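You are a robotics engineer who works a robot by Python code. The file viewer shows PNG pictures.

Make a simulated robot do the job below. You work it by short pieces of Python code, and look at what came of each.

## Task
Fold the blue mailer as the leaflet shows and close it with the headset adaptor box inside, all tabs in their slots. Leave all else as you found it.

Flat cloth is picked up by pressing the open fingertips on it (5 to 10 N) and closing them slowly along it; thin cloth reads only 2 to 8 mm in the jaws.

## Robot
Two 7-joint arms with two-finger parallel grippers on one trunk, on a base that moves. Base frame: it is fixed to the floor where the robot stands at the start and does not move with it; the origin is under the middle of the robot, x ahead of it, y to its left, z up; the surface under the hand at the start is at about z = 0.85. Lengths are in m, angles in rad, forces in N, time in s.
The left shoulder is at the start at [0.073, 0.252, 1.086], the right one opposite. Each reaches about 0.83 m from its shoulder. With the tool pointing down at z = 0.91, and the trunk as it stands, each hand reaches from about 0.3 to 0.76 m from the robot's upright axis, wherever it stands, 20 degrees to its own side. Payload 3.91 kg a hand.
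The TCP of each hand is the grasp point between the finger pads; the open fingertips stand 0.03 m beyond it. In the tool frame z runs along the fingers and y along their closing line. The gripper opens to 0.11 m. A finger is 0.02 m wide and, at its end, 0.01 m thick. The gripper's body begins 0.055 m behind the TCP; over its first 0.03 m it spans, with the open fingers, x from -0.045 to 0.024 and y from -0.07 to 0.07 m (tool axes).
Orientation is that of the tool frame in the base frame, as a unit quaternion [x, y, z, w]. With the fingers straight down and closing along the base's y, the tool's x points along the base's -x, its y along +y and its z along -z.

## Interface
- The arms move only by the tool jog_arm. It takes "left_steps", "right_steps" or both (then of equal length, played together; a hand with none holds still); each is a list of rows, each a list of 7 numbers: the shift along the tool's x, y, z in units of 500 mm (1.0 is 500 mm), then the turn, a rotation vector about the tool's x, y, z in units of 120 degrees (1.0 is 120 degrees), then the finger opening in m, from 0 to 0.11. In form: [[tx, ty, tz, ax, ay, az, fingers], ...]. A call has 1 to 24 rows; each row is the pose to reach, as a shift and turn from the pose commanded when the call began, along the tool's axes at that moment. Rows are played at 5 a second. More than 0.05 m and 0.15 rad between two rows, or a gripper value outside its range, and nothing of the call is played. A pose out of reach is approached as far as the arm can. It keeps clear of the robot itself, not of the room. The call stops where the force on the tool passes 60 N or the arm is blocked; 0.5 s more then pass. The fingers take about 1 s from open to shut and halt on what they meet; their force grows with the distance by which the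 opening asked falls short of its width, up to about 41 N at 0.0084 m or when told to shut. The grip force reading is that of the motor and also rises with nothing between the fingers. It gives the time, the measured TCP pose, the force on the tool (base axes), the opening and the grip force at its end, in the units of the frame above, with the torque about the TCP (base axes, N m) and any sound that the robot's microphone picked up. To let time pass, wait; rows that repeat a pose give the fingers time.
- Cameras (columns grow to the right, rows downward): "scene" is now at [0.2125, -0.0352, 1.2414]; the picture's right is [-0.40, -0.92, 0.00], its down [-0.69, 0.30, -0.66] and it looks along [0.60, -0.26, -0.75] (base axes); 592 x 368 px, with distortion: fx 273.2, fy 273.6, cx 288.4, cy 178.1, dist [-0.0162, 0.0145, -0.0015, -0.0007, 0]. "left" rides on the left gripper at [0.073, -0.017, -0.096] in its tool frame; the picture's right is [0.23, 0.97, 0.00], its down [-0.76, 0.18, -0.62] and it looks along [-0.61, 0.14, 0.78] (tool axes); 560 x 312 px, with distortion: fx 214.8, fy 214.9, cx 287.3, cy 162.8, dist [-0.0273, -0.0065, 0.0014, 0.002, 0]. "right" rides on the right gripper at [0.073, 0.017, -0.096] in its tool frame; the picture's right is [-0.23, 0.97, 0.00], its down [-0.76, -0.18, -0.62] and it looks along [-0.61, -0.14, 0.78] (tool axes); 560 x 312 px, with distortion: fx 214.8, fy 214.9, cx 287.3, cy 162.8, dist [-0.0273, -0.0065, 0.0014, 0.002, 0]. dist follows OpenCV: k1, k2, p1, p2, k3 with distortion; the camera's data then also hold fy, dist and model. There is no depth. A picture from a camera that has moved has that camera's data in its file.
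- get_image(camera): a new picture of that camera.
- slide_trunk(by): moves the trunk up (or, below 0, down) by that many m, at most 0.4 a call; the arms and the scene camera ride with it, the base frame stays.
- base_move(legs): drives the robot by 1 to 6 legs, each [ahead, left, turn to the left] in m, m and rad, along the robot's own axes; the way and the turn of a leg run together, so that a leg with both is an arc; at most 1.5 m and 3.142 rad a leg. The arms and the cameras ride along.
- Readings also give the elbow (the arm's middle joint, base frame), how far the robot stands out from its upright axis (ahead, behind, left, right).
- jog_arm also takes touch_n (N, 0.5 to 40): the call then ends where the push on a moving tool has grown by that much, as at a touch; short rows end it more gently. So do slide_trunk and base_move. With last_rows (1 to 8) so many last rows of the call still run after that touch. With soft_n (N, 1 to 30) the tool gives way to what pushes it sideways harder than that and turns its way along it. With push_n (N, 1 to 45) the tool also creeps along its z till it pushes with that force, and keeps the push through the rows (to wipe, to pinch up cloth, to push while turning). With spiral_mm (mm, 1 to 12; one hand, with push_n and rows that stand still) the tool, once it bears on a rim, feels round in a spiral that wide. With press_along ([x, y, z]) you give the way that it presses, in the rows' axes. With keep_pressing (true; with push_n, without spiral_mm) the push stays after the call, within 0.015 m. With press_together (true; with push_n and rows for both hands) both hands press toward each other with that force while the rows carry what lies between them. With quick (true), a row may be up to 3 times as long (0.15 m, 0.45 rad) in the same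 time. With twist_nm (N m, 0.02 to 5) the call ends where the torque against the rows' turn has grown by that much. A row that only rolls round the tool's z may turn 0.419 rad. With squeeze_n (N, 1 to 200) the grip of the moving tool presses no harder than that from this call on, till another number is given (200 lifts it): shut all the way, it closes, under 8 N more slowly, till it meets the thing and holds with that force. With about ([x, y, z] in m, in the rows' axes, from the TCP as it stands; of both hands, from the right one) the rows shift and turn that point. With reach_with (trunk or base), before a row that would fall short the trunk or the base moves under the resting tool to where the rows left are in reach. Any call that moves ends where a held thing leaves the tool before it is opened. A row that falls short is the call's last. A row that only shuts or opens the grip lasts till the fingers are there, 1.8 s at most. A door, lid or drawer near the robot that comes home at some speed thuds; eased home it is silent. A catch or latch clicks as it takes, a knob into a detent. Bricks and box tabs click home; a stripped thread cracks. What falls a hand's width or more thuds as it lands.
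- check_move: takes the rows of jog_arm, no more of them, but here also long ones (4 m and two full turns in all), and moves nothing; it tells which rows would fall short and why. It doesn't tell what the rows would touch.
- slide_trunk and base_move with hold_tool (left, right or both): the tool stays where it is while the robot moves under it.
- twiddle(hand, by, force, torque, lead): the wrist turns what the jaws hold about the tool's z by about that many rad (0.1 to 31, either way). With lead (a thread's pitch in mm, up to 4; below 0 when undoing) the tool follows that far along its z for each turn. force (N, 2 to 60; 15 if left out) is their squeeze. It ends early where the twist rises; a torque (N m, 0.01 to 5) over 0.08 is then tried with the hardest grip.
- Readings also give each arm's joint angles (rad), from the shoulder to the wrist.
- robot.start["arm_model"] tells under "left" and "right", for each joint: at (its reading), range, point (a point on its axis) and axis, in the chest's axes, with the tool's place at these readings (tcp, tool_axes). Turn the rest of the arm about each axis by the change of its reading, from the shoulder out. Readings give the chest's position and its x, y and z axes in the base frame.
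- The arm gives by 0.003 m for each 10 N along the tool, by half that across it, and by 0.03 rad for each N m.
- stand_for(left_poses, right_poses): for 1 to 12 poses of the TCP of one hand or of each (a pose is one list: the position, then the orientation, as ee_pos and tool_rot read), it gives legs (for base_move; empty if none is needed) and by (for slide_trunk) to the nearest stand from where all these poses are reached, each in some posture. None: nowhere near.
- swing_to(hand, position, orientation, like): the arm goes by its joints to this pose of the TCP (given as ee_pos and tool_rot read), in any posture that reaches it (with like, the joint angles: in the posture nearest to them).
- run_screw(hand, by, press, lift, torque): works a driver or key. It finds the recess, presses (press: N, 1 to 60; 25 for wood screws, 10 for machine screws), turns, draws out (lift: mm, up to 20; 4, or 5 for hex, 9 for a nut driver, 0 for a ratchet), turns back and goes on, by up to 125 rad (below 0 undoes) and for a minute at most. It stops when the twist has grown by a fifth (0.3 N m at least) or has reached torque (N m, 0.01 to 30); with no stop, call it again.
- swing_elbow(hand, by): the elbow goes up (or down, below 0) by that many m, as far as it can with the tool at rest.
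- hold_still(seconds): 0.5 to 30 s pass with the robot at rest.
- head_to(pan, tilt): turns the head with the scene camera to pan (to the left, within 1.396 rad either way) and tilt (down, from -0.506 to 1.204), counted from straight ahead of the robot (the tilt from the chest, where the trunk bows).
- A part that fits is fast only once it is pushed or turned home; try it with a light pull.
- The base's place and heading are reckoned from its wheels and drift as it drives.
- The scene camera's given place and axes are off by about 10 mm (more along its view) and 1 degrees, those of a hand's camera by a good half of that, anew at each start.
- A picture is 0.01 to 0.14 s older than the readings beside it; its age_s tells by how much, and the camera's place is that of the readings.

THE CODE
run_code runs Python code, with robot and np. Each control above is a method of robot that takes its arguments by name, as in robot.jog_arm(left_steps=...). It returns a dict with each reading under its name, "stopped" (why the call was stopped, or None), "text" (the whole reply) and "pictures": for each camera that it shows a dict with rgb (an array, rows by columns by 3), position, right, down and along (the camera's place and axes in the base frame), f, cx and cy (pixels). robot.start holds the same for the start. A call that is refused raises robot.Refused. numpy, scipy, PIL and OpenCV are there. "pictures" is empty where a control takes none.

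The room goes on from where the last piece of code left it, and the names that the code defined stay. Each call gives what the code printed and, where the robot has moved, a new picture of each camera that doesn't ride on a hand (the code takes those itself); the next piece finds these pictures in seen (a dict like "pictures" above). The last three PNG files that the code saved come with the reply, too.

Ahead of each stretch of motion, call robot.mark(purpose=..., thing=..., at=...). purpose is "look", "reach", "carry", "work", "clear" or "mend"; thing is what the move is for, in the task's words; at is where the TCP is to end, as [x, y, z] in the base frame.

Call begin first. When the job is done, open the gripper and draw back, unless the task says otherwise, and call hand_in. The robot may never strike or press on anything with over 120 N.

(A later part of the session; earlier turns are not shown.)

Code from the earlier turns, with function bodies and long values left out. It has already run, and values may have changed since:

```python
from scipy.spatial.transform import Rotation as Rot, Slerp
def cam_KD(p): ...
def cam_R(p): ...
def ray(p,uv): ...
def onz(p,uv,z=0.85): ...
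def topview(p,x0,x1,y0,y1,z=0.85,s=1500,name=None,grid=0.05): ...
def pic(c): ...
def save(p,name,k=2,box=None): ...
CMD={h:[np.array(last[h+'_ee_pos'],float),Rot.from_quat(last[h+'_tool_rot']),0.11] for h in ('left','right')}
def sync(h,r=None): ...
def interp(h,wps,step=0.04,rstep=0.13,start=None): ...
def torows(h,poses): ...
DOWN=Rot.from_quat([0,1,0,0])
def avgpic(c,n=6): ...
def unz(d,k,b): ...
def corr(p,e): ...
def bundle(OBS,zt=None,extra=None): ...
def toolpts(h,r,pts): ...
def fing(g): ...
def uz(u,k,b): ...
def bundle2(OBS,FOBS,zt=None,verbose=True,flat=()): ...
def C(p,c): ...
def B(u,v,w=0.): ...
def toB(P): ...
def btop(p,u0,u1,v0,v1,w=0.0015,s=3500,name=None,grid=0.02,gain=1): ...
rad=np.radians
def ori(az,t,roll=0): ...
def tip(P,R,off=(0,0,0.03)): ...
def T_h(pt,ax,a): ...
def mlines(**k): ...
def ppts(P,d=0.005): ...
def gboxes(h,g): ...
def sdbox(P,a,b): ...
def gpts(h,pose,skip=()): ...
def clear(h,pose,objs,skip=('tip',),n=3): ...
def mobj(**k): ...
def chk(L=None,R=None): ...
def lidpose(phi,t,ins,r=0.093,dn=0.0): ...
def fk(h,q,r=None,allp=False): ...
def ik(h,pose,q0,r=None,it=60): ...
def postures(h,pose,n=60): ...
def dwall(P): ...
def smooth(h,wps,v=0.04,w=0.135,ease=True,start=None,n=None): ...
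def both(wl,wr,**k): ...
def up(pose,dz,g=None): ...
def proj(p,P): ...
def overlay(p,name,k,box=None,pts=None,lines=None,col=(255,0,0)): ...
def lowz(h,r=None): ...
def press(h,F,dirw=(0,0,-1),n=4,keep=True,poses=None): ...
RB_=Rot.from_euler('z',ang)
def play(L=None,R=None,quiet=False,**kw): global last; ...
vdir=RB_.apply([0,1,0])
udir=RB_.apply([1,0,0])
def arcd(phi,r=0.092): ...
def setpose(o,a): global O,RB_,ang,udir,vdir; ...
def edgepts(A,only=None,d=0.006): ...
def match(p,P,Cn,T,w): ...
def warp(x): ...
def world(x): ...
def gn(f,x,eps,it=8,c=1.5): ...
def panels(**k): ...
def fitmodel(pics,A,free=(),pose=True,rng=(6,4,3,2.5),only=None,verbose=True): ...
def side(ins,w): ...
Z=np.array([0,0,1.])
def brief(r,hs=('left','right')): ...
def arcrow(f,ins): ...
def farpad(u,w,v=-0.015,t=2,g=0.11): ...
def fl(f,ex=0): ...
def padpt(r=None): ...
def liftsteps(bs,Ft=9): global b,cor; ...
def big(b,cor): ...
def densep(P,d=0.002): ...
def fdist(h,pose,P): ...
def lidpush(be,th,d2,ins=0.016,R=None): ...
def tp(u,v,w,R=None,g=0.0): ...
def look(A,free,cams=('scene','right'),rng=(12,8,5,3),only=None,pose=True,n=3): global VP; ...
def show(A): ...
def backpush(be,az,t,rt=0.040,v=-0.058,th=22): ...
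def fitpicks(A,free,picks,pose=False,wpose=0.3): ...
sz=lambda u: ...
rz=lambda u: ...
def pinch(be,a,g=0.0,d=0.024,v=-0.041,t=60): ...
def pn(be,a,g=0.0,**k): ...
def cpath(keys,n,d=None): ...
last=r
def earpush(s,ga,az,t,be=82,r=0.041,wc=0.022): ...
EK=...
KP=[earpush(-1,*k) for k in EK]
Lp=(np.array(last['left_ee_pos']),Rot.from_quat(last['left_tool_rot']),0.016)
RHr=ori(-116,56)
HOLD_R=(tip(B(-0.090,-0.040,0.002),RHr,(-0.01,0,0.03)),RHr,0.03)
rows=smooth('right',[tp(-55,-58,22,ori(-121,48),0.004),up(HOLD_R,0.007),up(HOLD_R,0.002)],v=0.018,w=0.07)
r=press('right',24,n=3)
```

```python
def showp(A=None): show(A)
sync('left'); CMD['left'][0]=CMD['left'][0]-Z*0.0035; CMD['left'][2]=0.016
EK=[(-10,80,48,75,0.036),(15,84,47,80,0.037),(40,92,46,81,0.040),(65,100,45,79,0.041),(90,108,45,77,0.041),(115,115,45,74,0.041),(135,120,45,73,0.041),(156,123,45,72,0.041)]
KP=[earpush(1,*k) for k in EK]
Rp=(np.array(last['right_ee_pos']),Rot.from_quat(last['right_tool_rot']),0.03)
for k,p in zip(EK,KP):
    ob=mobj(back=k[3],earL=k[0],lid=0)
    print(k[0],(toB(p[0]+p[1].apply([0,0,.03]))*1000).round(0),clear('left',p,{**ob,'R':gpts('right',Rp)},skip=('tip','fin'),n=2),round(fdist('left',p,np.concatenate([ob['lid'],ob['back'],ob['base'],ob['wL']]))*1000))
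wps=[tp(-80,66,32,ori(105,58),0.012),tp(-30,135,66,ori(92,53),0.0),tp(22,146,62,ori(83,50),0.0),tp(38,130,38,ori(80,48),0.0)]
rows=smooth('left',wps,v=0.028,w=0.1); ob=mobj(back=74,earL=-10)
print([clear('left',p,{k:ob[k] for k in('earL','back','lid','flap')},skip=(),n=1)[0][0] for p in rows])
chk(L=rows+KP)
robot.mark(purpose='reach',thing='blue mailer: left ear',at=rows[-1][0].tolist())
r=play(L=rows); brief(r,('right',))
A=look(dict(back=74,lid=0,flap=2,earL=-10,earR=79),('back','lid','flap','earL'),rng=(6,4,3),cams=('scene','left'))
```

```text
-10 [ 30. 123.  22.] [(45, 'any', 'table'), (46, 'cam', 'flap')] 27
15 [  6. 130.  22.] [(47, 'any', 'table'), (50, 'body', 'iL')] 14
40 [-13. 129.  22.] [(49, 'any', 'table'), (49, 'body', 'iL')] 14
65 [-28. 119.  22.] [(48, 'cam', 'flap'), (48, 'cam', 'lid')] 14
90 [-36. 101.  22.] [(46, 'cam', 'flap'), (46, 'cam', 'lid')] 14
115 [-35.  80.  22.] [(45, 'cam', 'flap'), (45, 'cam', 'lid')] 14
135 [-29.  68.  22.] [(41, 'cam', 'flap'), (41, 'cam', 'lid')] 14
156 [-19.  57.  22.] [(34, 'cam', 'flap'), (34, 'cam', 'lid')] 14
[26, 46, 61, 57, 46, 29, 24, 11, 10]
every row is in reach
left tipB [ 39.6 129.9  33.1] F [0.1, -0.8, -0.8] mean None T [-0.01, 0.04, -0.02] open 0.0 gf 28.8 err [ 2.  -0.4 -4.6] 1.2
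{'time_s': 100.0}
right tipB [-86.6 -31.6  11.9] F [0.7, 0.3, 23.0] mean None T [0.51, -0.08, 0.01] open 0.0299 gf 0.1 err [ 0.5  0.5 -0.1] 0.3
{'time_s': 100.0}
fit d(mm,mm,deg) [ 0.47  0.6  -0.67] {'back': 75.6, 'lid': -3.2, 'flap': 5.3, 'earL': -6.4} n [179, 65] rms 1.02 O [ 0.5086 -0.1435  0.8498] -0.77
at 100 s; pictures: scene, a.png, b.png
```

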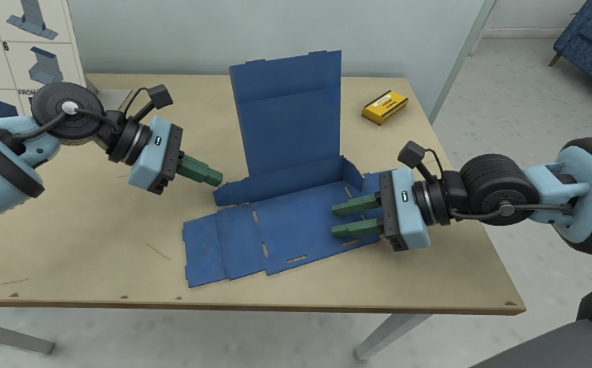

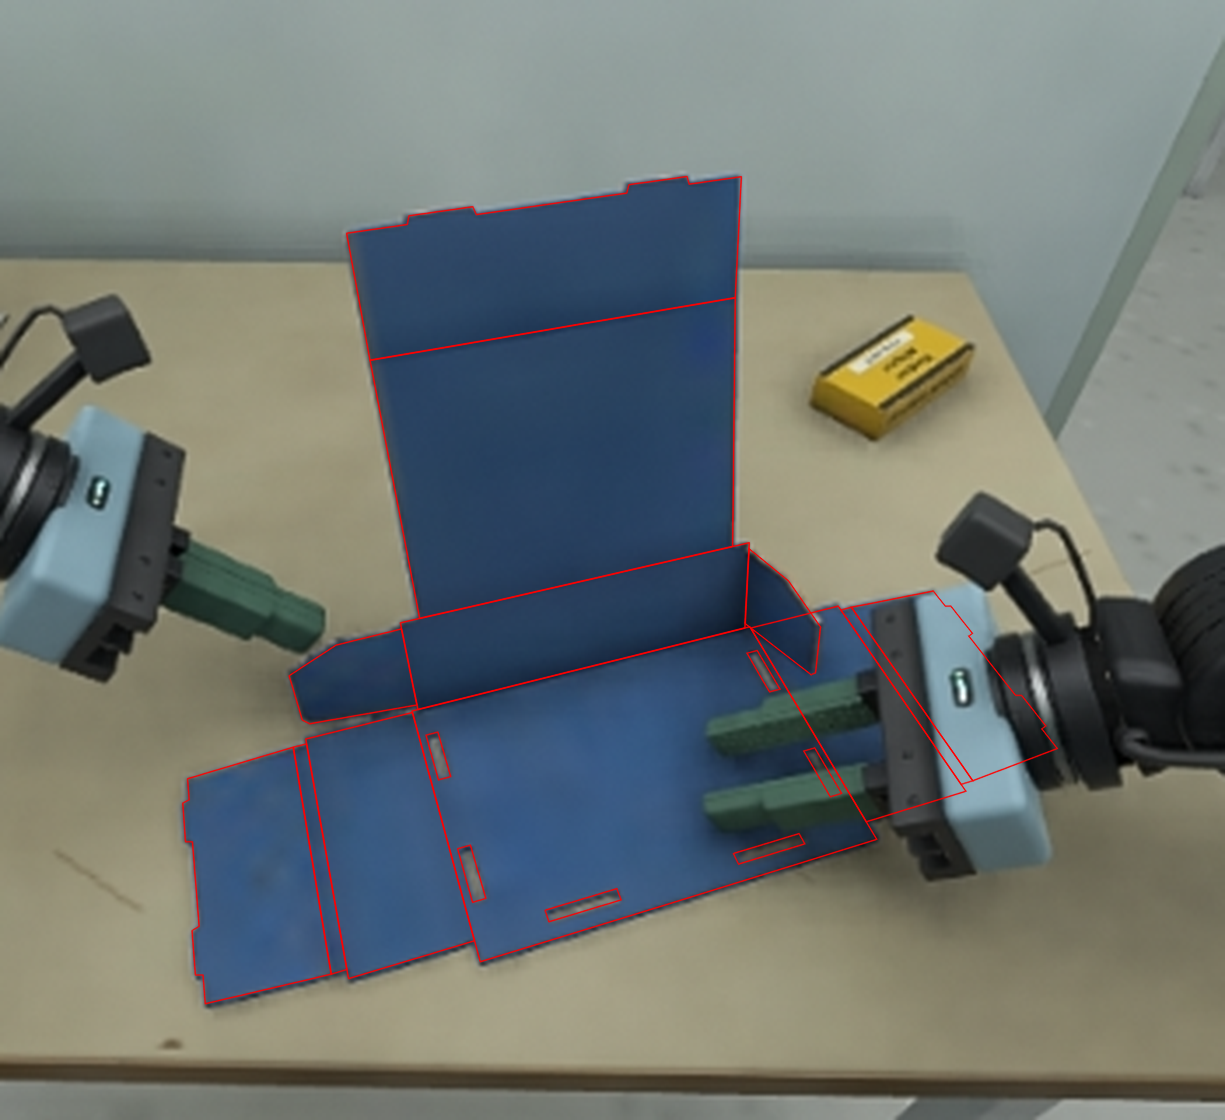

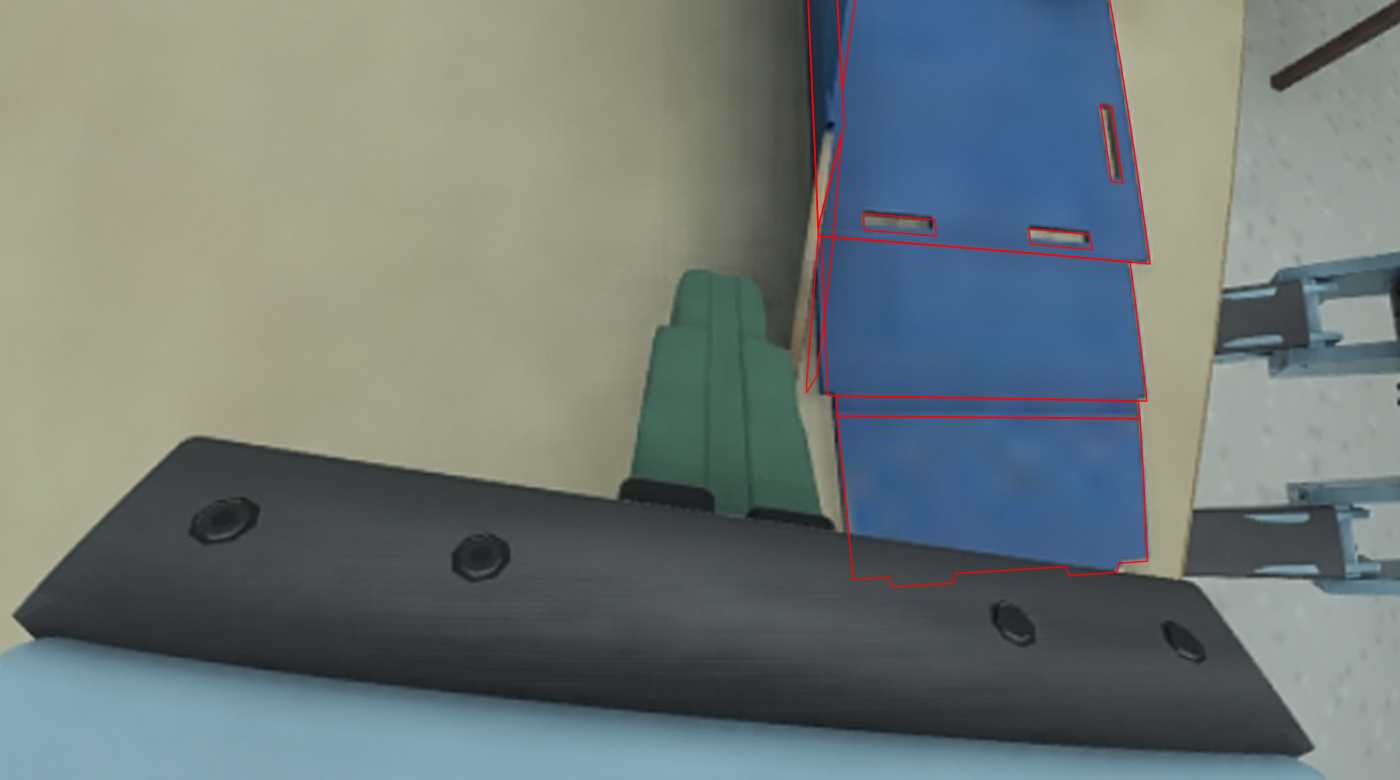

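```python
sync('left'); CMD['left'][2]=0.0
KP=[earpush(1,*k) for k in EK]
rows=smooth('left',[(KP[0][0]+udir*0.003,KP[0][1],0.0)]+KP[1:],v=0.014,w=0.08)
robot.mark(purpose='work',thing='blue mailer: fold left ear',at=rows[-1][0].tolist())
r=play(L=rows+[rows[-1]]*2); brief(r,('right',))
A=look(dict(back=72,lid=0,flap=2,earL=158,earR=79),('back','lid','flap'),rng=(8,6,4,3),cams=('scene','left'))
```

```text
left tipB [-17.3  57.8  19.6] F [-1.0, -1.1, -0.2] mean [-0.48, 0.46, 0.38] T [-0.04, -0.02, -0.03] open 0.0 gf 29.0 err [ 1.3  0.9 -2.4] 0.3
{'time_s': 104.1}
right tipB [-86.7 -33.2  11.9] F [0.5, 0.2, 23.5] mean [0.5, 0.11, 23.17] T [0.5, -0.07, 0.01] open 0.0299 gf 0.1 err [ 0.5  0.5 -0.1] 0.3
{'time_s': 104.1}
fit d(mm,mm,deg) [-0.74 -0.44  0.32] {'back': 67.6, 'lid': 2.4, 'flap': 4.9} n [150, 62] rms 1.0 O [ 0.5078 -0.1439  0.8498] -0.45
at 104 s; pictures: scene, a.png, b.png
```

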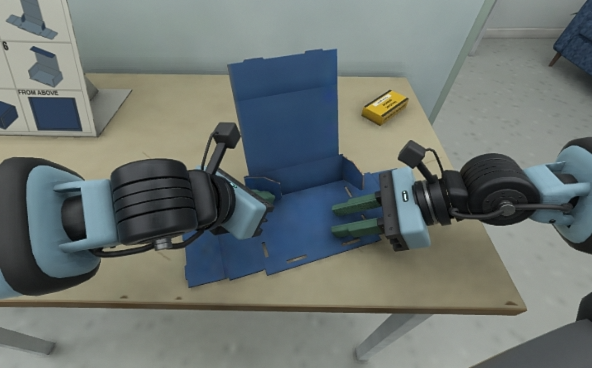

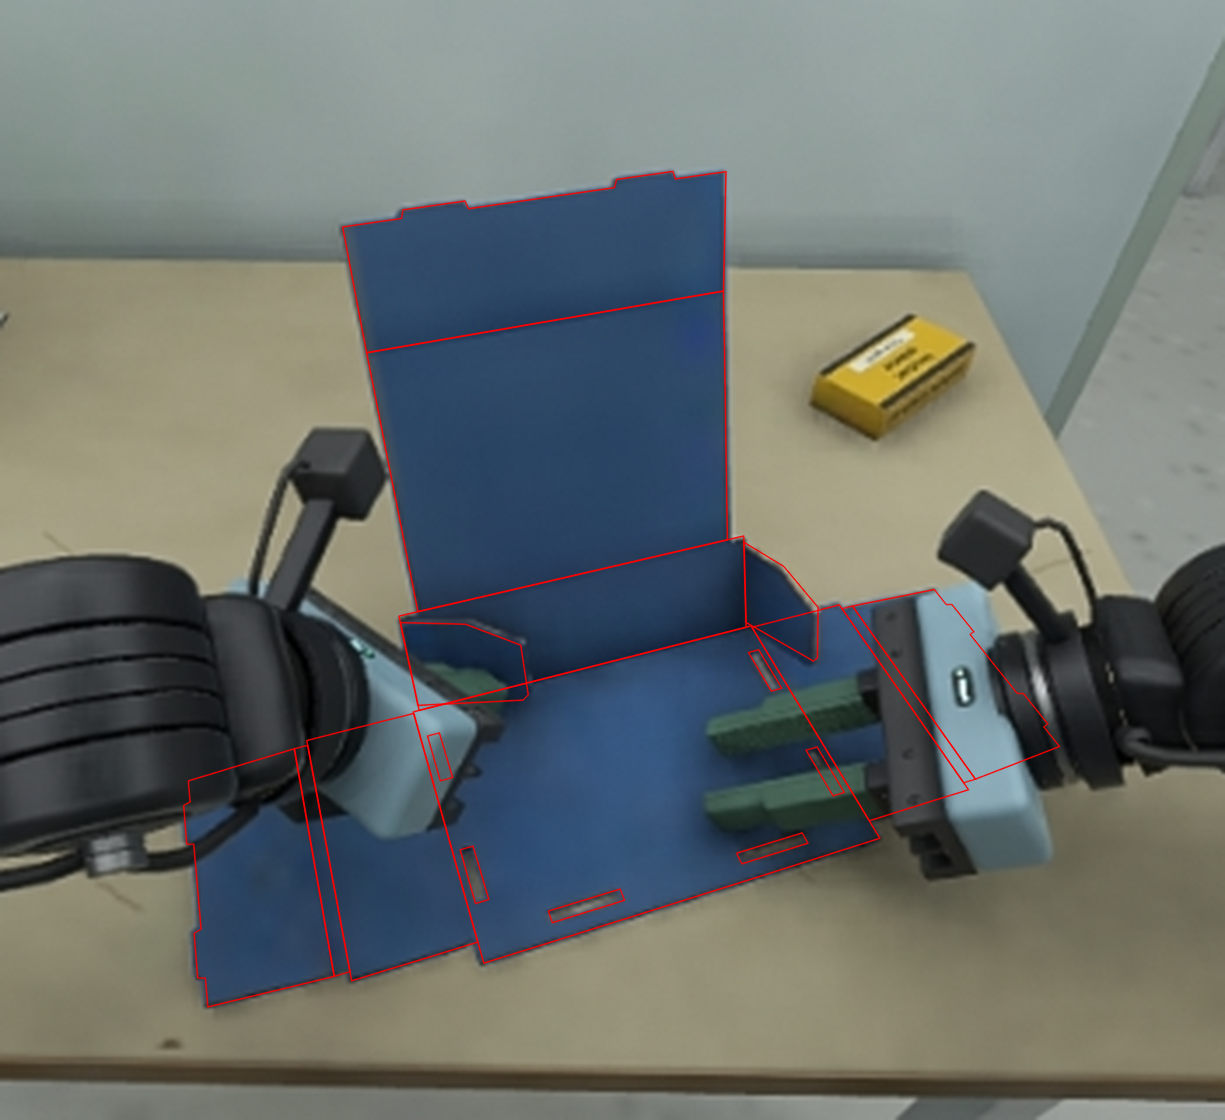

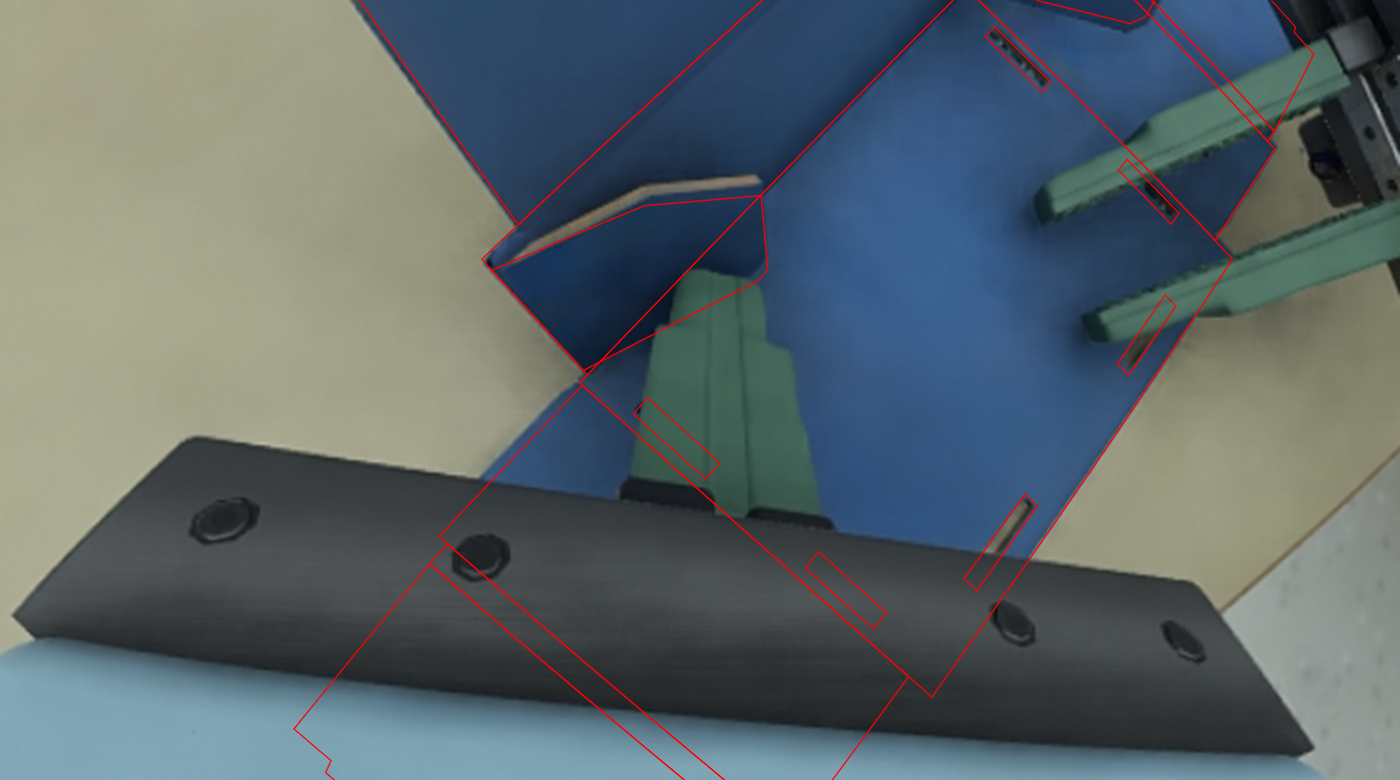

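```python
def oside(s,tau,pitch=0): return RB_*Rot.from_euler('x',rad(-s*tau))*Rot.from_euler('y',rad(-pitch))*DOWN
def spad(s,u,sv,w,tau,g,pitch=0):
    R=oside(s,tau,pitch); return (tip(B(u/1000,s*sv/1000,w/1000),R,(0,s*g/2,0.03)),R,g)
def padB(h,r=None):
    r=r or last; s=1 if h=='left' else -1
    return toB(toolpts(h,r,[0,s*r[h+'_opening']/2,0.03]))*1000
UW=-73
wps=[tp(-62,62,26,ori(118,43),0.0),tp(-95,115,45,ori(75,22),0.03),spad(1,UW-3,208,22,4,0.08),spad(1,UW,210,6,3,0.08)]
rows=smooth('left',wps,v=0.025,w=0.13); ob=mobj(back=70,earL=82,earR=79)
Rp=(np.array(last['right_ee_pos']),Rot.from_quat(last['right_tool_rot']),0.03)
print([clear('left',p,{**ob,'R':gpts('right',Rp)},skip=(),n=1)[0] for p in rows],len(rows))
chk(L=rows)
```

```text
[(-4, 'fin-', 'earL'), (9, 'fin-', 'earL'), (16, 'fin-', 'earL'), (20, 'fin-', 'earL'), (19, 'tip-', 'earL'), (21, 'tip-', 'earL'), (23, 'tip-', 'earL'), (26, 'tip-', 'earL'), (27, 'tip-', 'earL'), (27, 'tip-', 'earL'), (27, 'tip-', 'earL'), (26, 'tip-', 'earL'), (26, 'tip-', 'earL'), (25, 'tip-', 'earL'), (24, 'tip-', 'earL'), (23, 'tip-', 'earL'), (23, 'tip-', 'earL'), (24, 'tip-', 'earL'), (24, 'tip-', 'earL'), (17, 'tip+', 'iL'), (7, 'tip+', 'iL')] 21
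every row is in reach
at 104 s; pictures: scene
```

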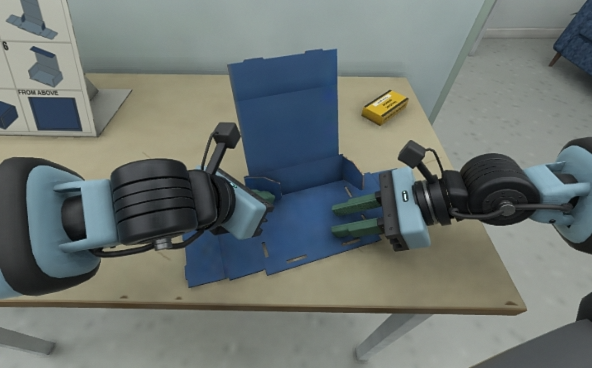

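```python
P0=spad(1,UW,210,-3,3,0.08)
robot.mark(purpose='reach',thing='blue mailer: edge of the left side flap',at=P0[0].tolist())
r=play(L=rows); print(padB('left'))
r=play(L=interp('left',[P0],step=0.002),touch_n=2.5); print(padB('left'),lowz('left').round(4))
A=look(dict(back=70,lid=0,flap=2,earL=82,earR=79),('back','lid','flap'),rng=(6,4,3),cams=('scene','left','right')); print(padB('left'))
```

```text
left tipB [-72.1 170.1   4. ] F [-0.9, 0.7, 0.3] mean None T [0.02, -0.05, -0.02] open 0.0801 gf 0.1 err [ 0.8  0.1 -4.1] 0.3
{'time_s': 108.9}
[-72.26270096 210.12743922   1.88281421]
STOPPED stopped in row 3 (left hand): the force on the tool changed by as much as was asked; the c
left tipB [-72.3 170.8   2.8] F [1.3, 0.0, 0.5] mean None T [0.05, 0.0, -0.03] open 0.08 gf 0.2 err [0.7 0.8 0. ] 0.2
{'time_s': 109.9}
[-72.4300834  210.77634509   0.68529008] [0.8505 0.8499 0.8548 0.8553 0.8505 0.8499 0.8548 0.8553]
fit d(mm,mm,deg) [-0.71 -0.51  0.04] {'back': 69.7, 'lid': -1.7, 'flap': 6.4} n [170, 43, 59] rms 1.14 O [ 0.5071 -0.1444  0.8498] -0.41
[-71.58311546 211.34144687   0.68529008]
at 110 s; pictures: scene, a.png, b.png, c.png
```

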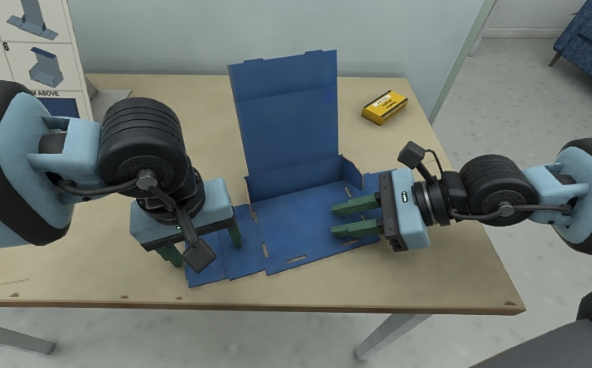

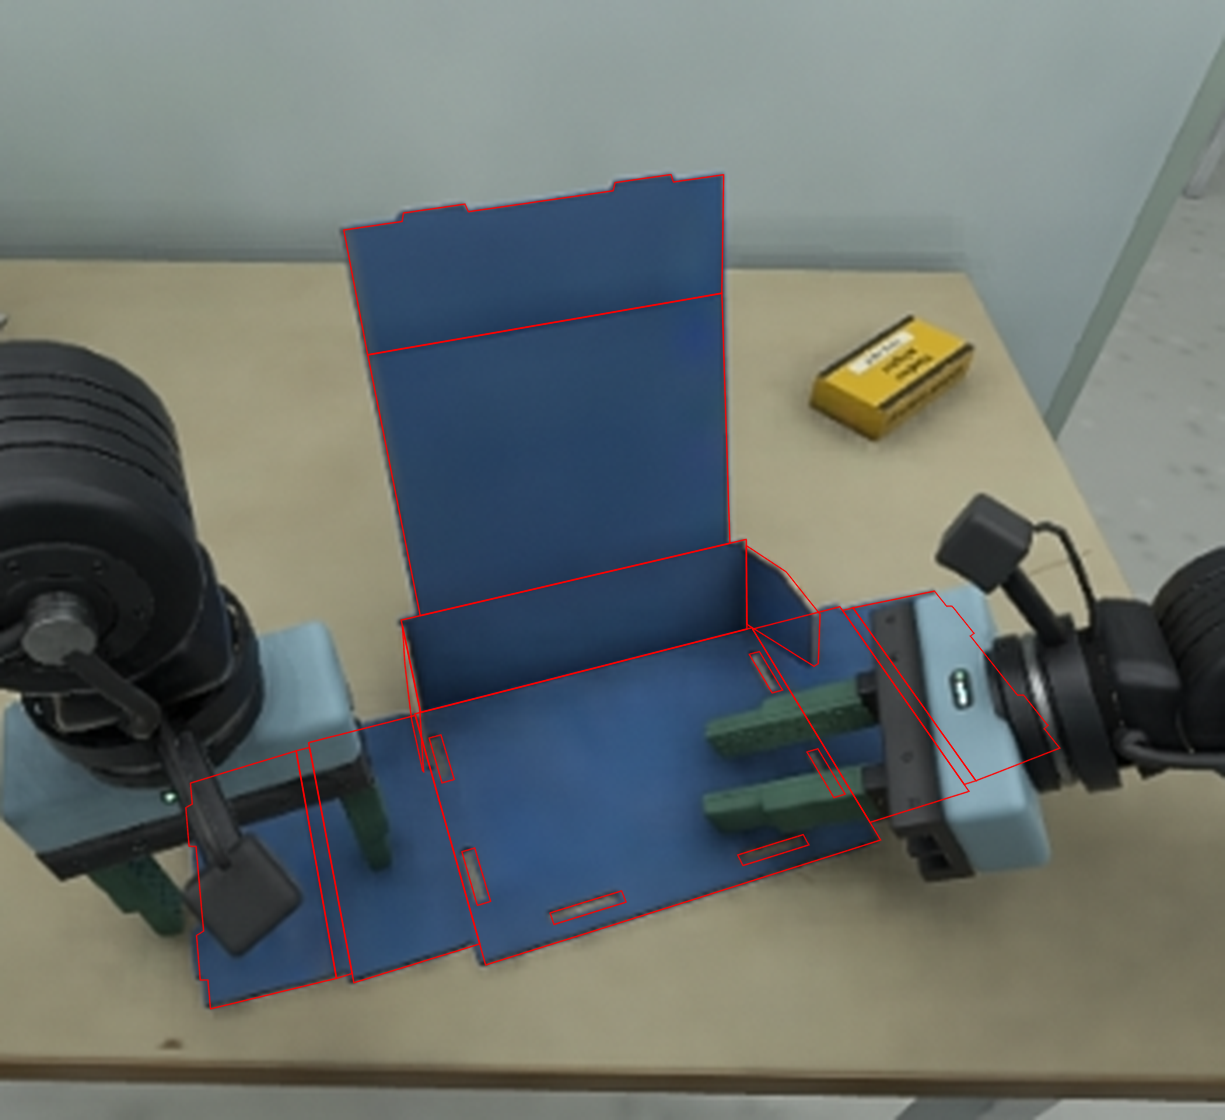

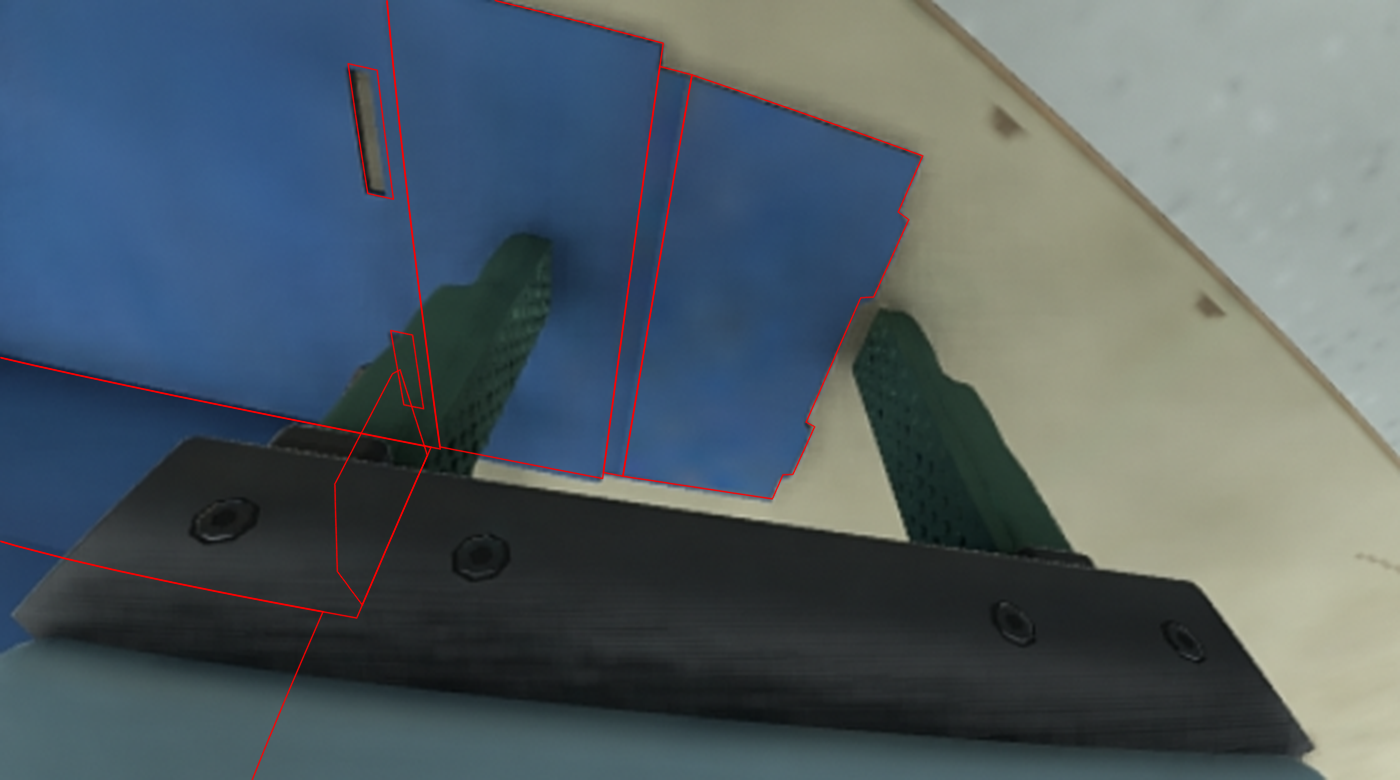

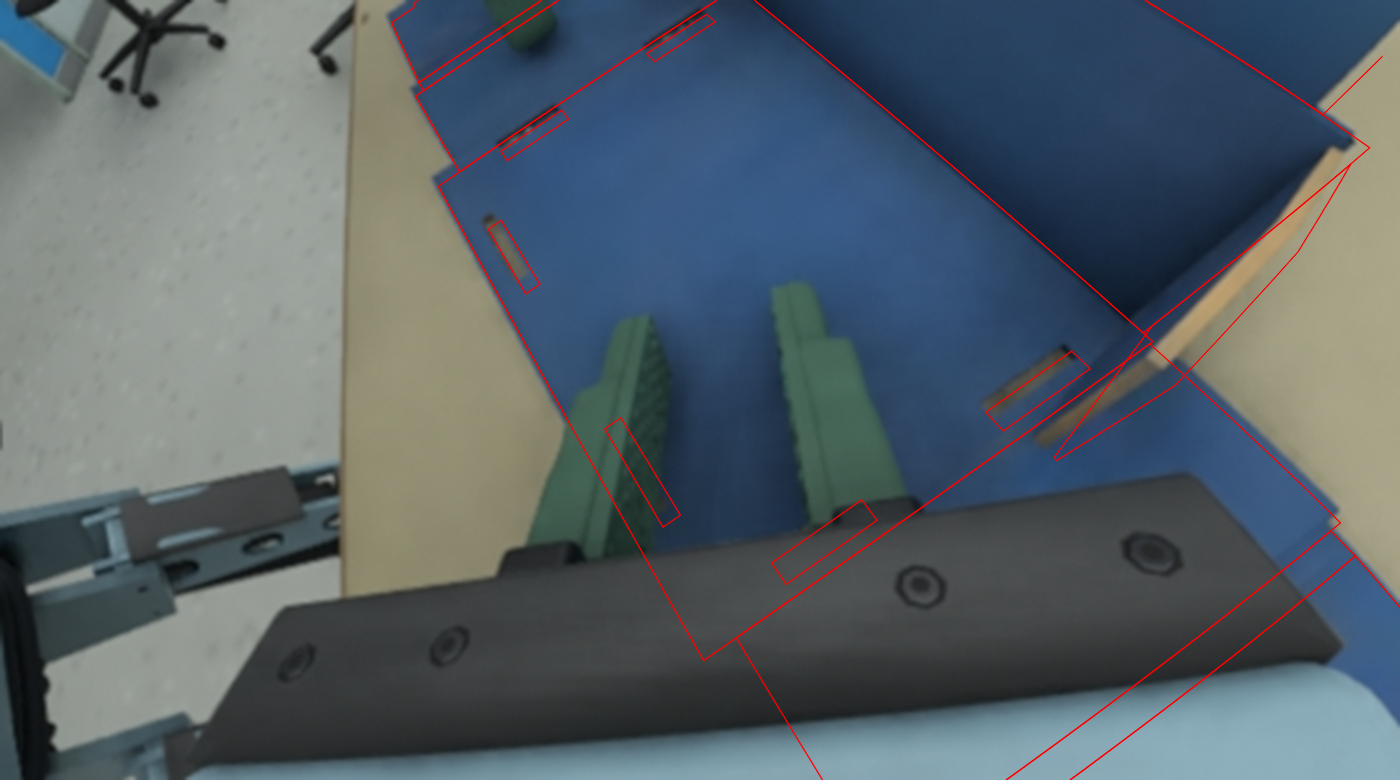

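```python
c=CMD['left']
robot.mark(purpose='work',thing='blue mailer: lift the edge of the left side flap',at=(c[0]-vdir*0.03+Z*0.04).tolist())
r=play(L=interp('left',[(c[0]-vdir*0.013-Z*0.0003,)],step=0.0018),touch_n=4.5); print(padB('left'))
c0=CMD['left'][0].copy(); Rl=CMD['left'][1]
def edgearc(f): return np.array([0.006*(np.cos(rad(f/2))-1)+0.051*(np.cos(rad(f))-1),0.006*np.sin(rad(f/2))+0.051*np.sin(rad(f))])
def erow(f,pre):
    d=edgearc(f)-pre*np.array([np.cos(rad(f)),np.sin(rad(f))*1.5]); return (c0+vdir*d[0]+Z*d[1],Rl,0.08)
r=play(L=[erow(0,0.002),erow(0,0.003),erow(3,0.0033),erow(7,0.0035),erow(12,0.0035),erow(15,0.0035)]); print(padB('left')); brief(r,('right',))
VP={c:avgpic(c,2) for c in ('scene','left')}; show({**A,'sL':7,'iL':8})
```

```text
STOPPED stopped in row 7 (left hand): the force on the tool changed by as much as was asked; the c
left tipB [-72.8 164.6   3.9] F [-0.1, 2.9, -1.1] mean None T [0.11, 0.0, -0.05] open 0.0803 gf 1.0 err [-0.7 -0.1  1.3] 0.3
{'time_s': 111.9}
[-72.75314166 204.67320122   2.00936922]
left tipB [-70.8 157.9  15.2] F [-0.1, 1.3, 0.3] mean None T [0.0, 0.01, -0.01] open 0.0799 gf 0.1 err [ 1.2 -1.5 -0. ] 0.3
{'time_s': 113.6}
[-70.80589907 197.82336686  13.24214202]
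right tipB [-84.6 -31.4  11.1] F [-0.2, -0.3, 25.5] mean None T [0.51, -0.04, 0.0] open 0.03 gf 0.1 err [ 1.3  0.8 -0.9] 0.2
{'time_s': 113.6}
at 114 s; pictures: scene, a.png, b.png
```

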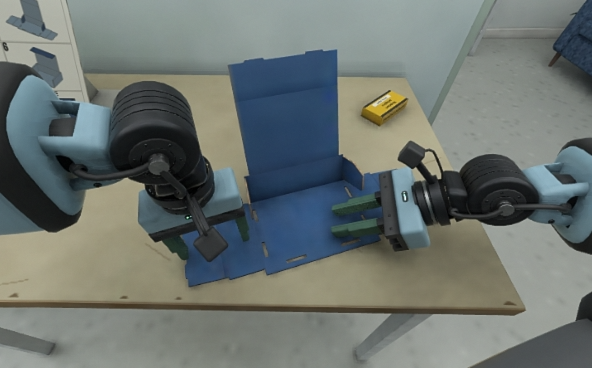

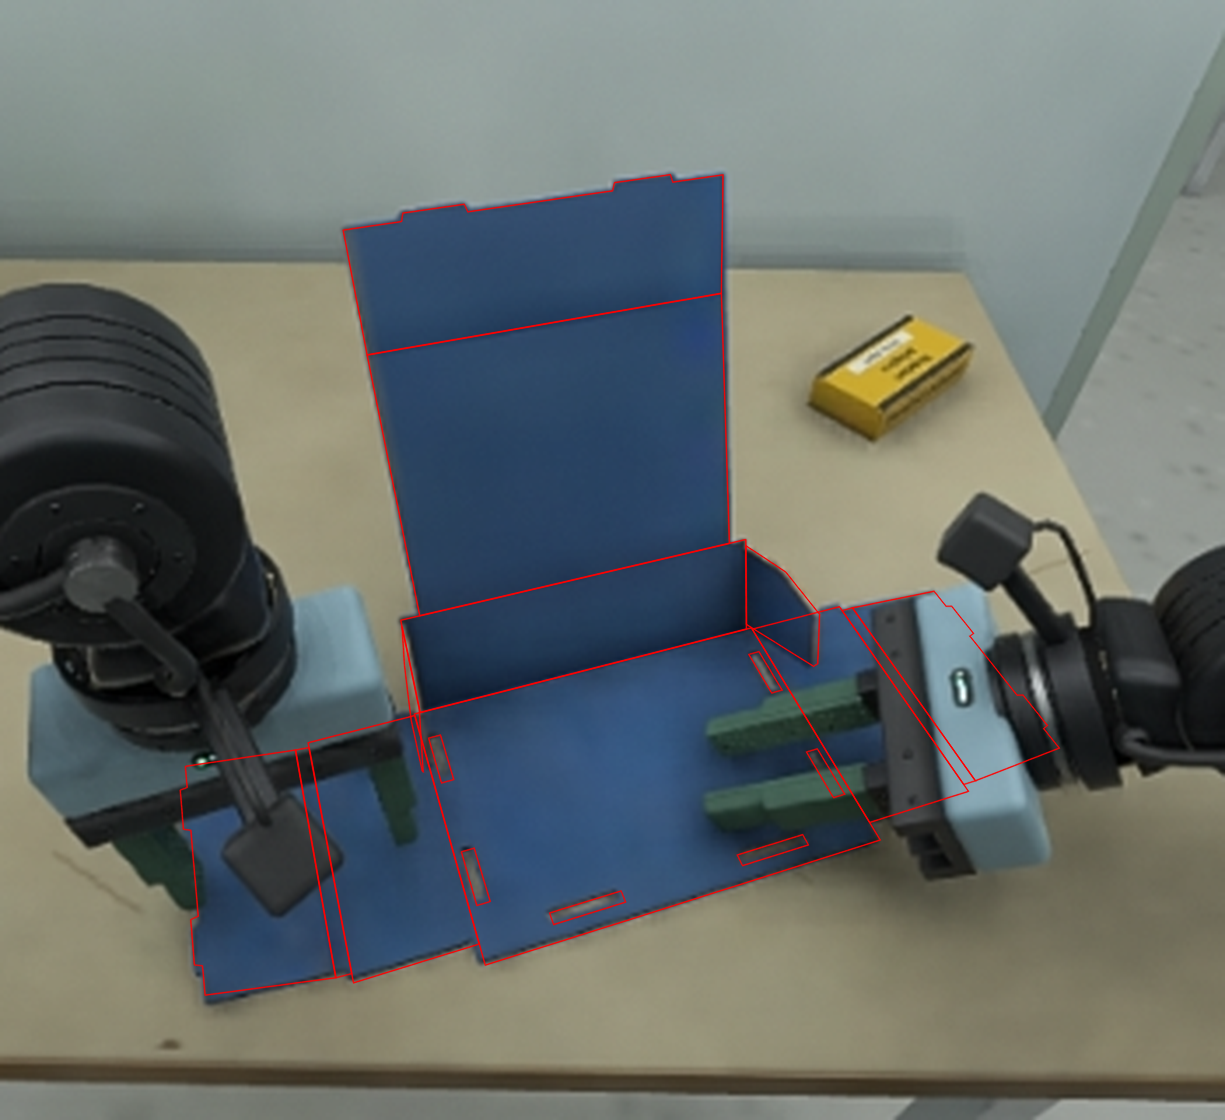

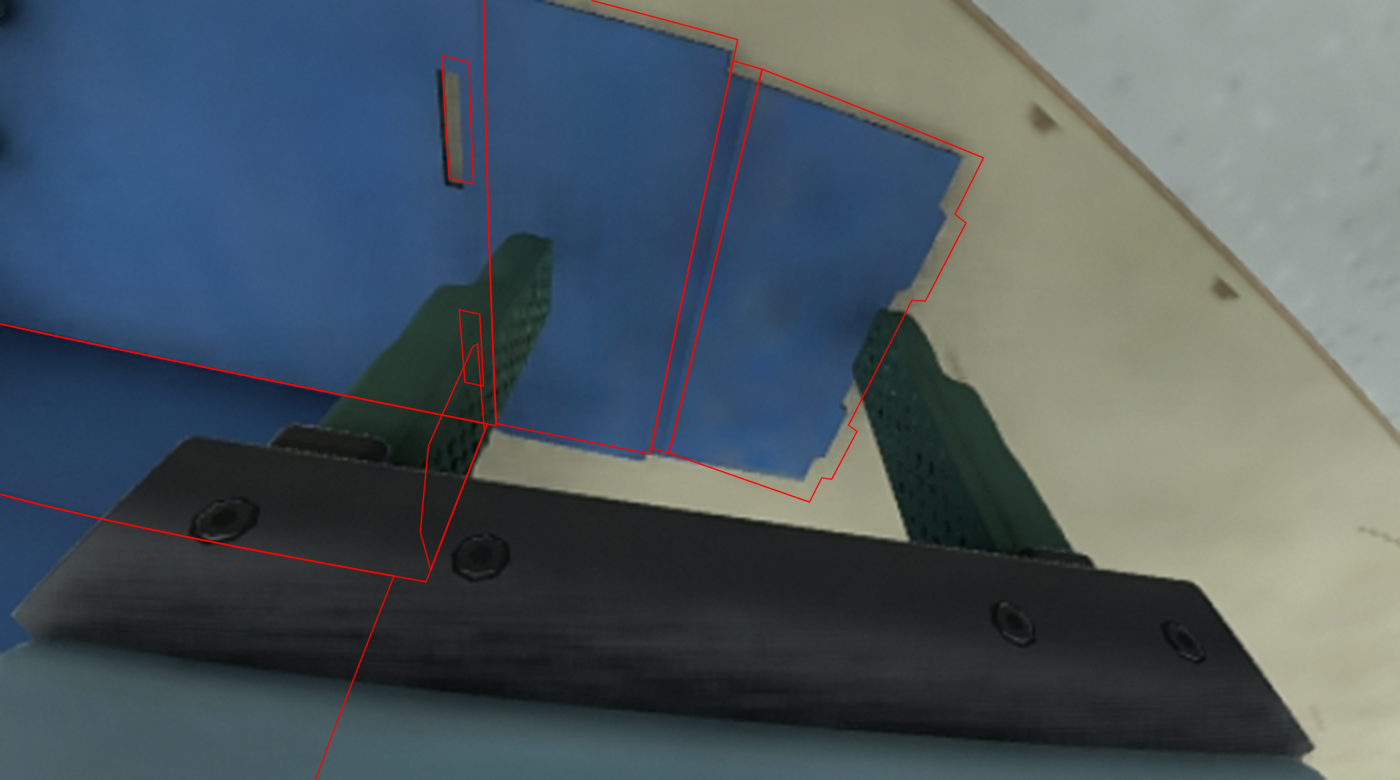

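```python
A=look({**A,'sL':1,'iL':2},('back','lid','iL'),rng=(6,4,3),cams=('scene','left','right'),n=4); print(padB('left'),toB(panels(**A)['iL'][5])*1000)
```

```text
fit d(mm,mm,deg) [ 0.47  0.03 -0.71] {'back': 71.1, 'lid': -3.9, 'iL': -4.7} n [165, 43, 42] rms 0.98 O [ 0.5076 -0.1444  0.8498] -1.12
[-73.71922427 196.89760983  13.24214202] [-85.         203.89347366  -2.14969189]
at 114 s; pictures: a.png, b.png, c.png
```

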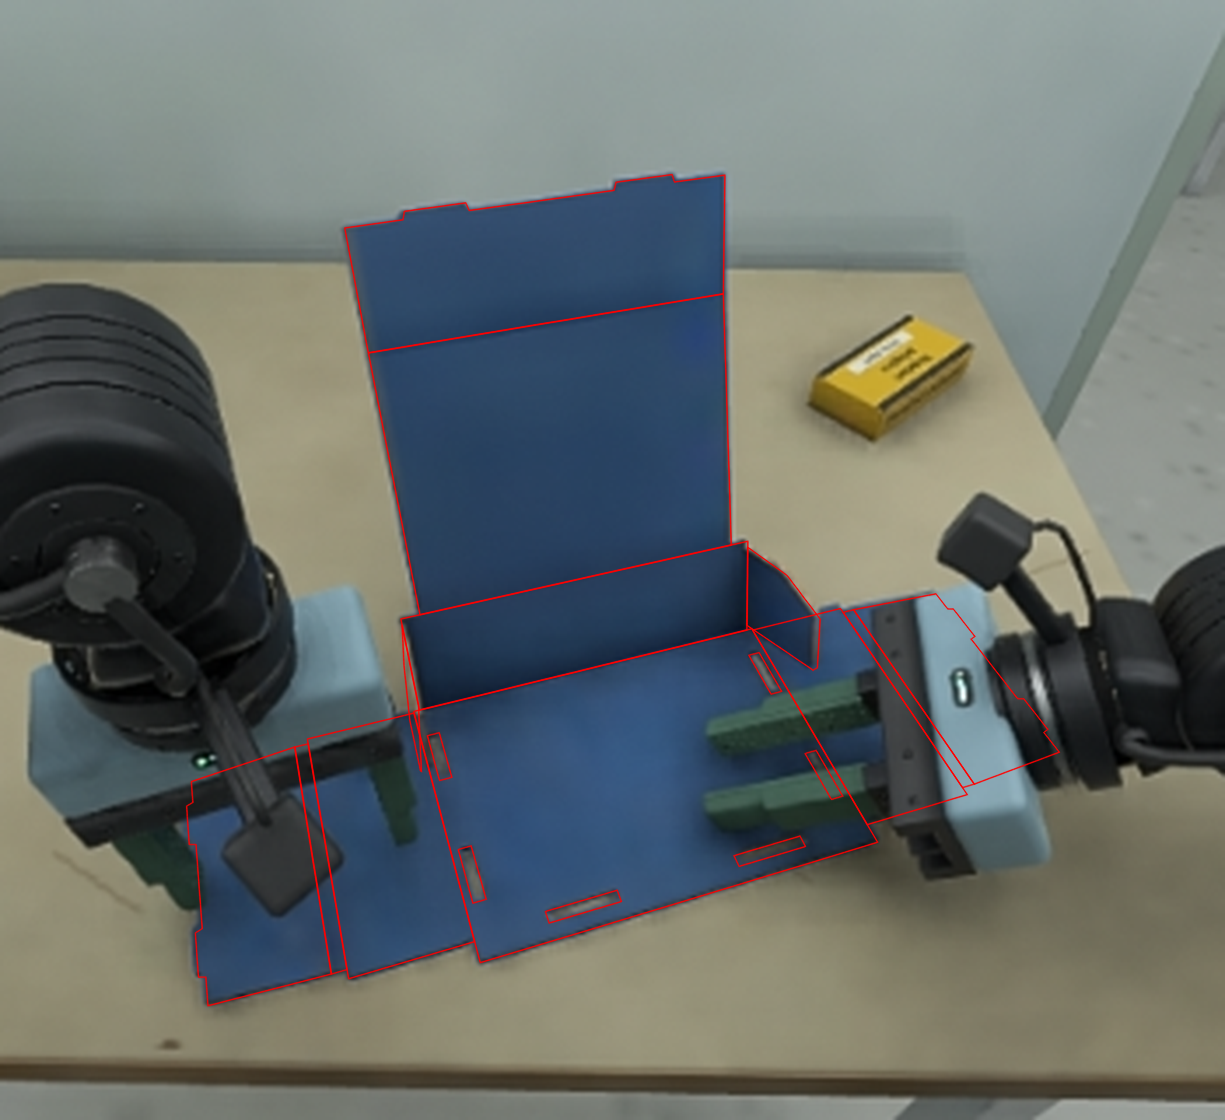

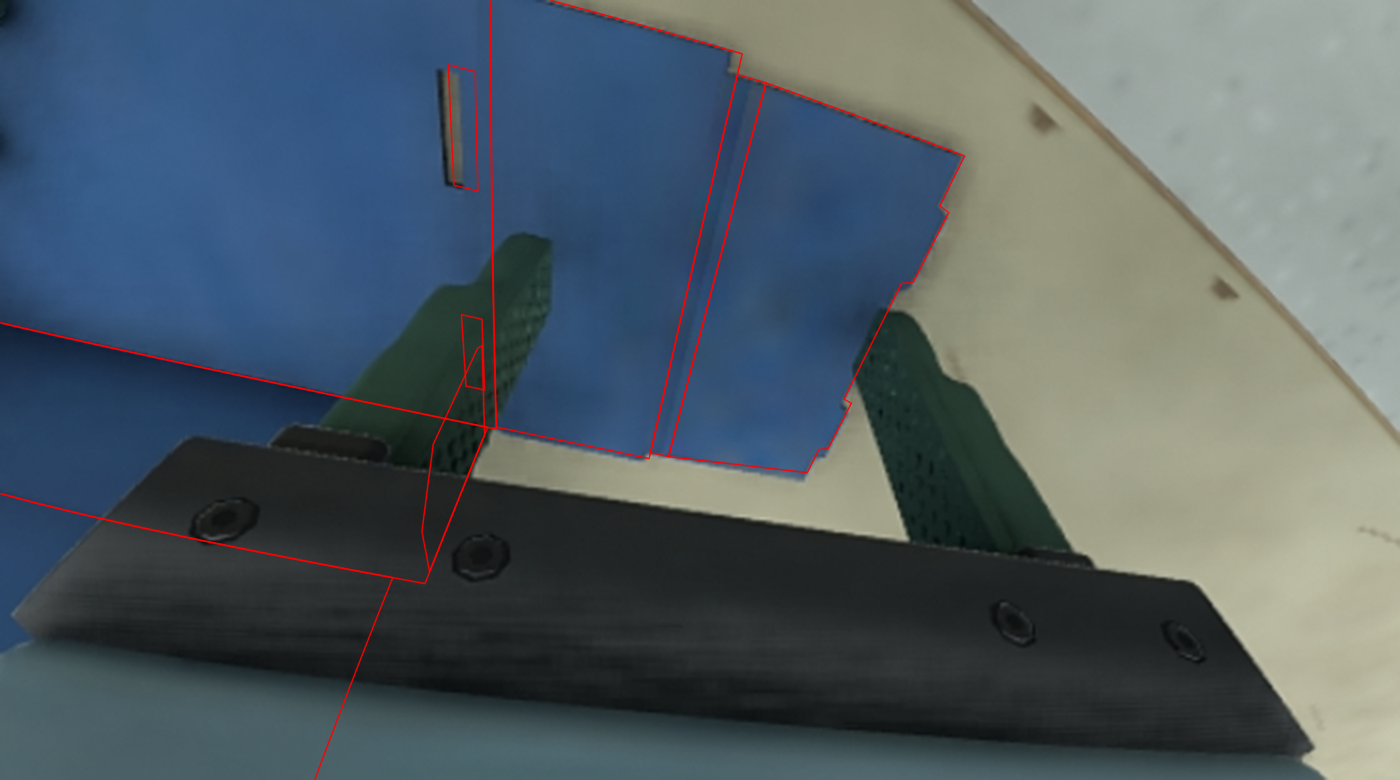

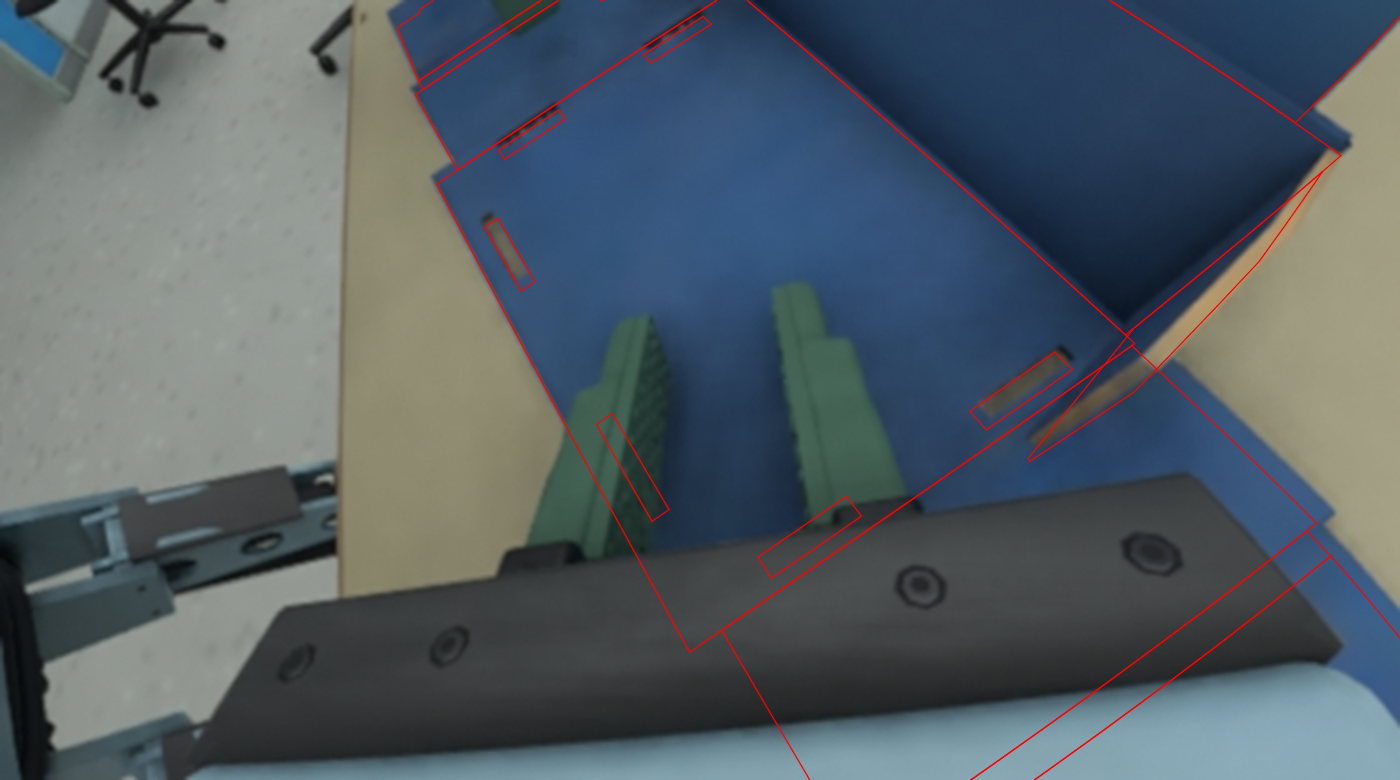

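```python
robot.mark(purpose='mend',thing='blue mailer: take the edge of the left side flap again',at=spad(1,UW,209,0,3,0.088)[0].tolist())
rows=[spad(1,UW,206,12,3,0.088),spad(1,UW,209,7,3,0.088),spad(1,UW,209,2,3,0.088),spad(1,UW,209,-1.2,3,0.088),spad(1,UW,209,-1.2,3,0.088)]
r=play(L=rows); print(padB('left'))
c=CMD['left']
r=play(L=[(c[0]-Z*0.0004,c[1],0.076),(c[0]-Z*0.0006,c[1],0.068),(c[0]-Z*0.0006,c[1],0.068)]); print(padB('left'),lowz('left').round(4))
```

```text
left tipB [-74.2 165.1   3.2] F [-1.1, 0.5, 2.7] mean None T [0.11, 0.02, 0.06] open 0.0883 gf 0.0 err [-1.3 -0.   2.1] 0.4
{'time_s': 114.7}
[-74.4278446  209.24215625   1.11734184]
left tipB [-73.  168.7   2.1] F [-2.0, 6.9, 1.4] mean None T [0.29, 0.04, 0.12] open 0.0688 gf 3.6 err [0.1 3.4 1.6] 0.6
{'time_s': 115.7}
[-73.15999188 203.05439691   0.6153987 ] [0.8505 0.85   0.8535 0.8539 0.8504 0.8499 0.8534 0.8538]
at 116 s; pictures: scene
```

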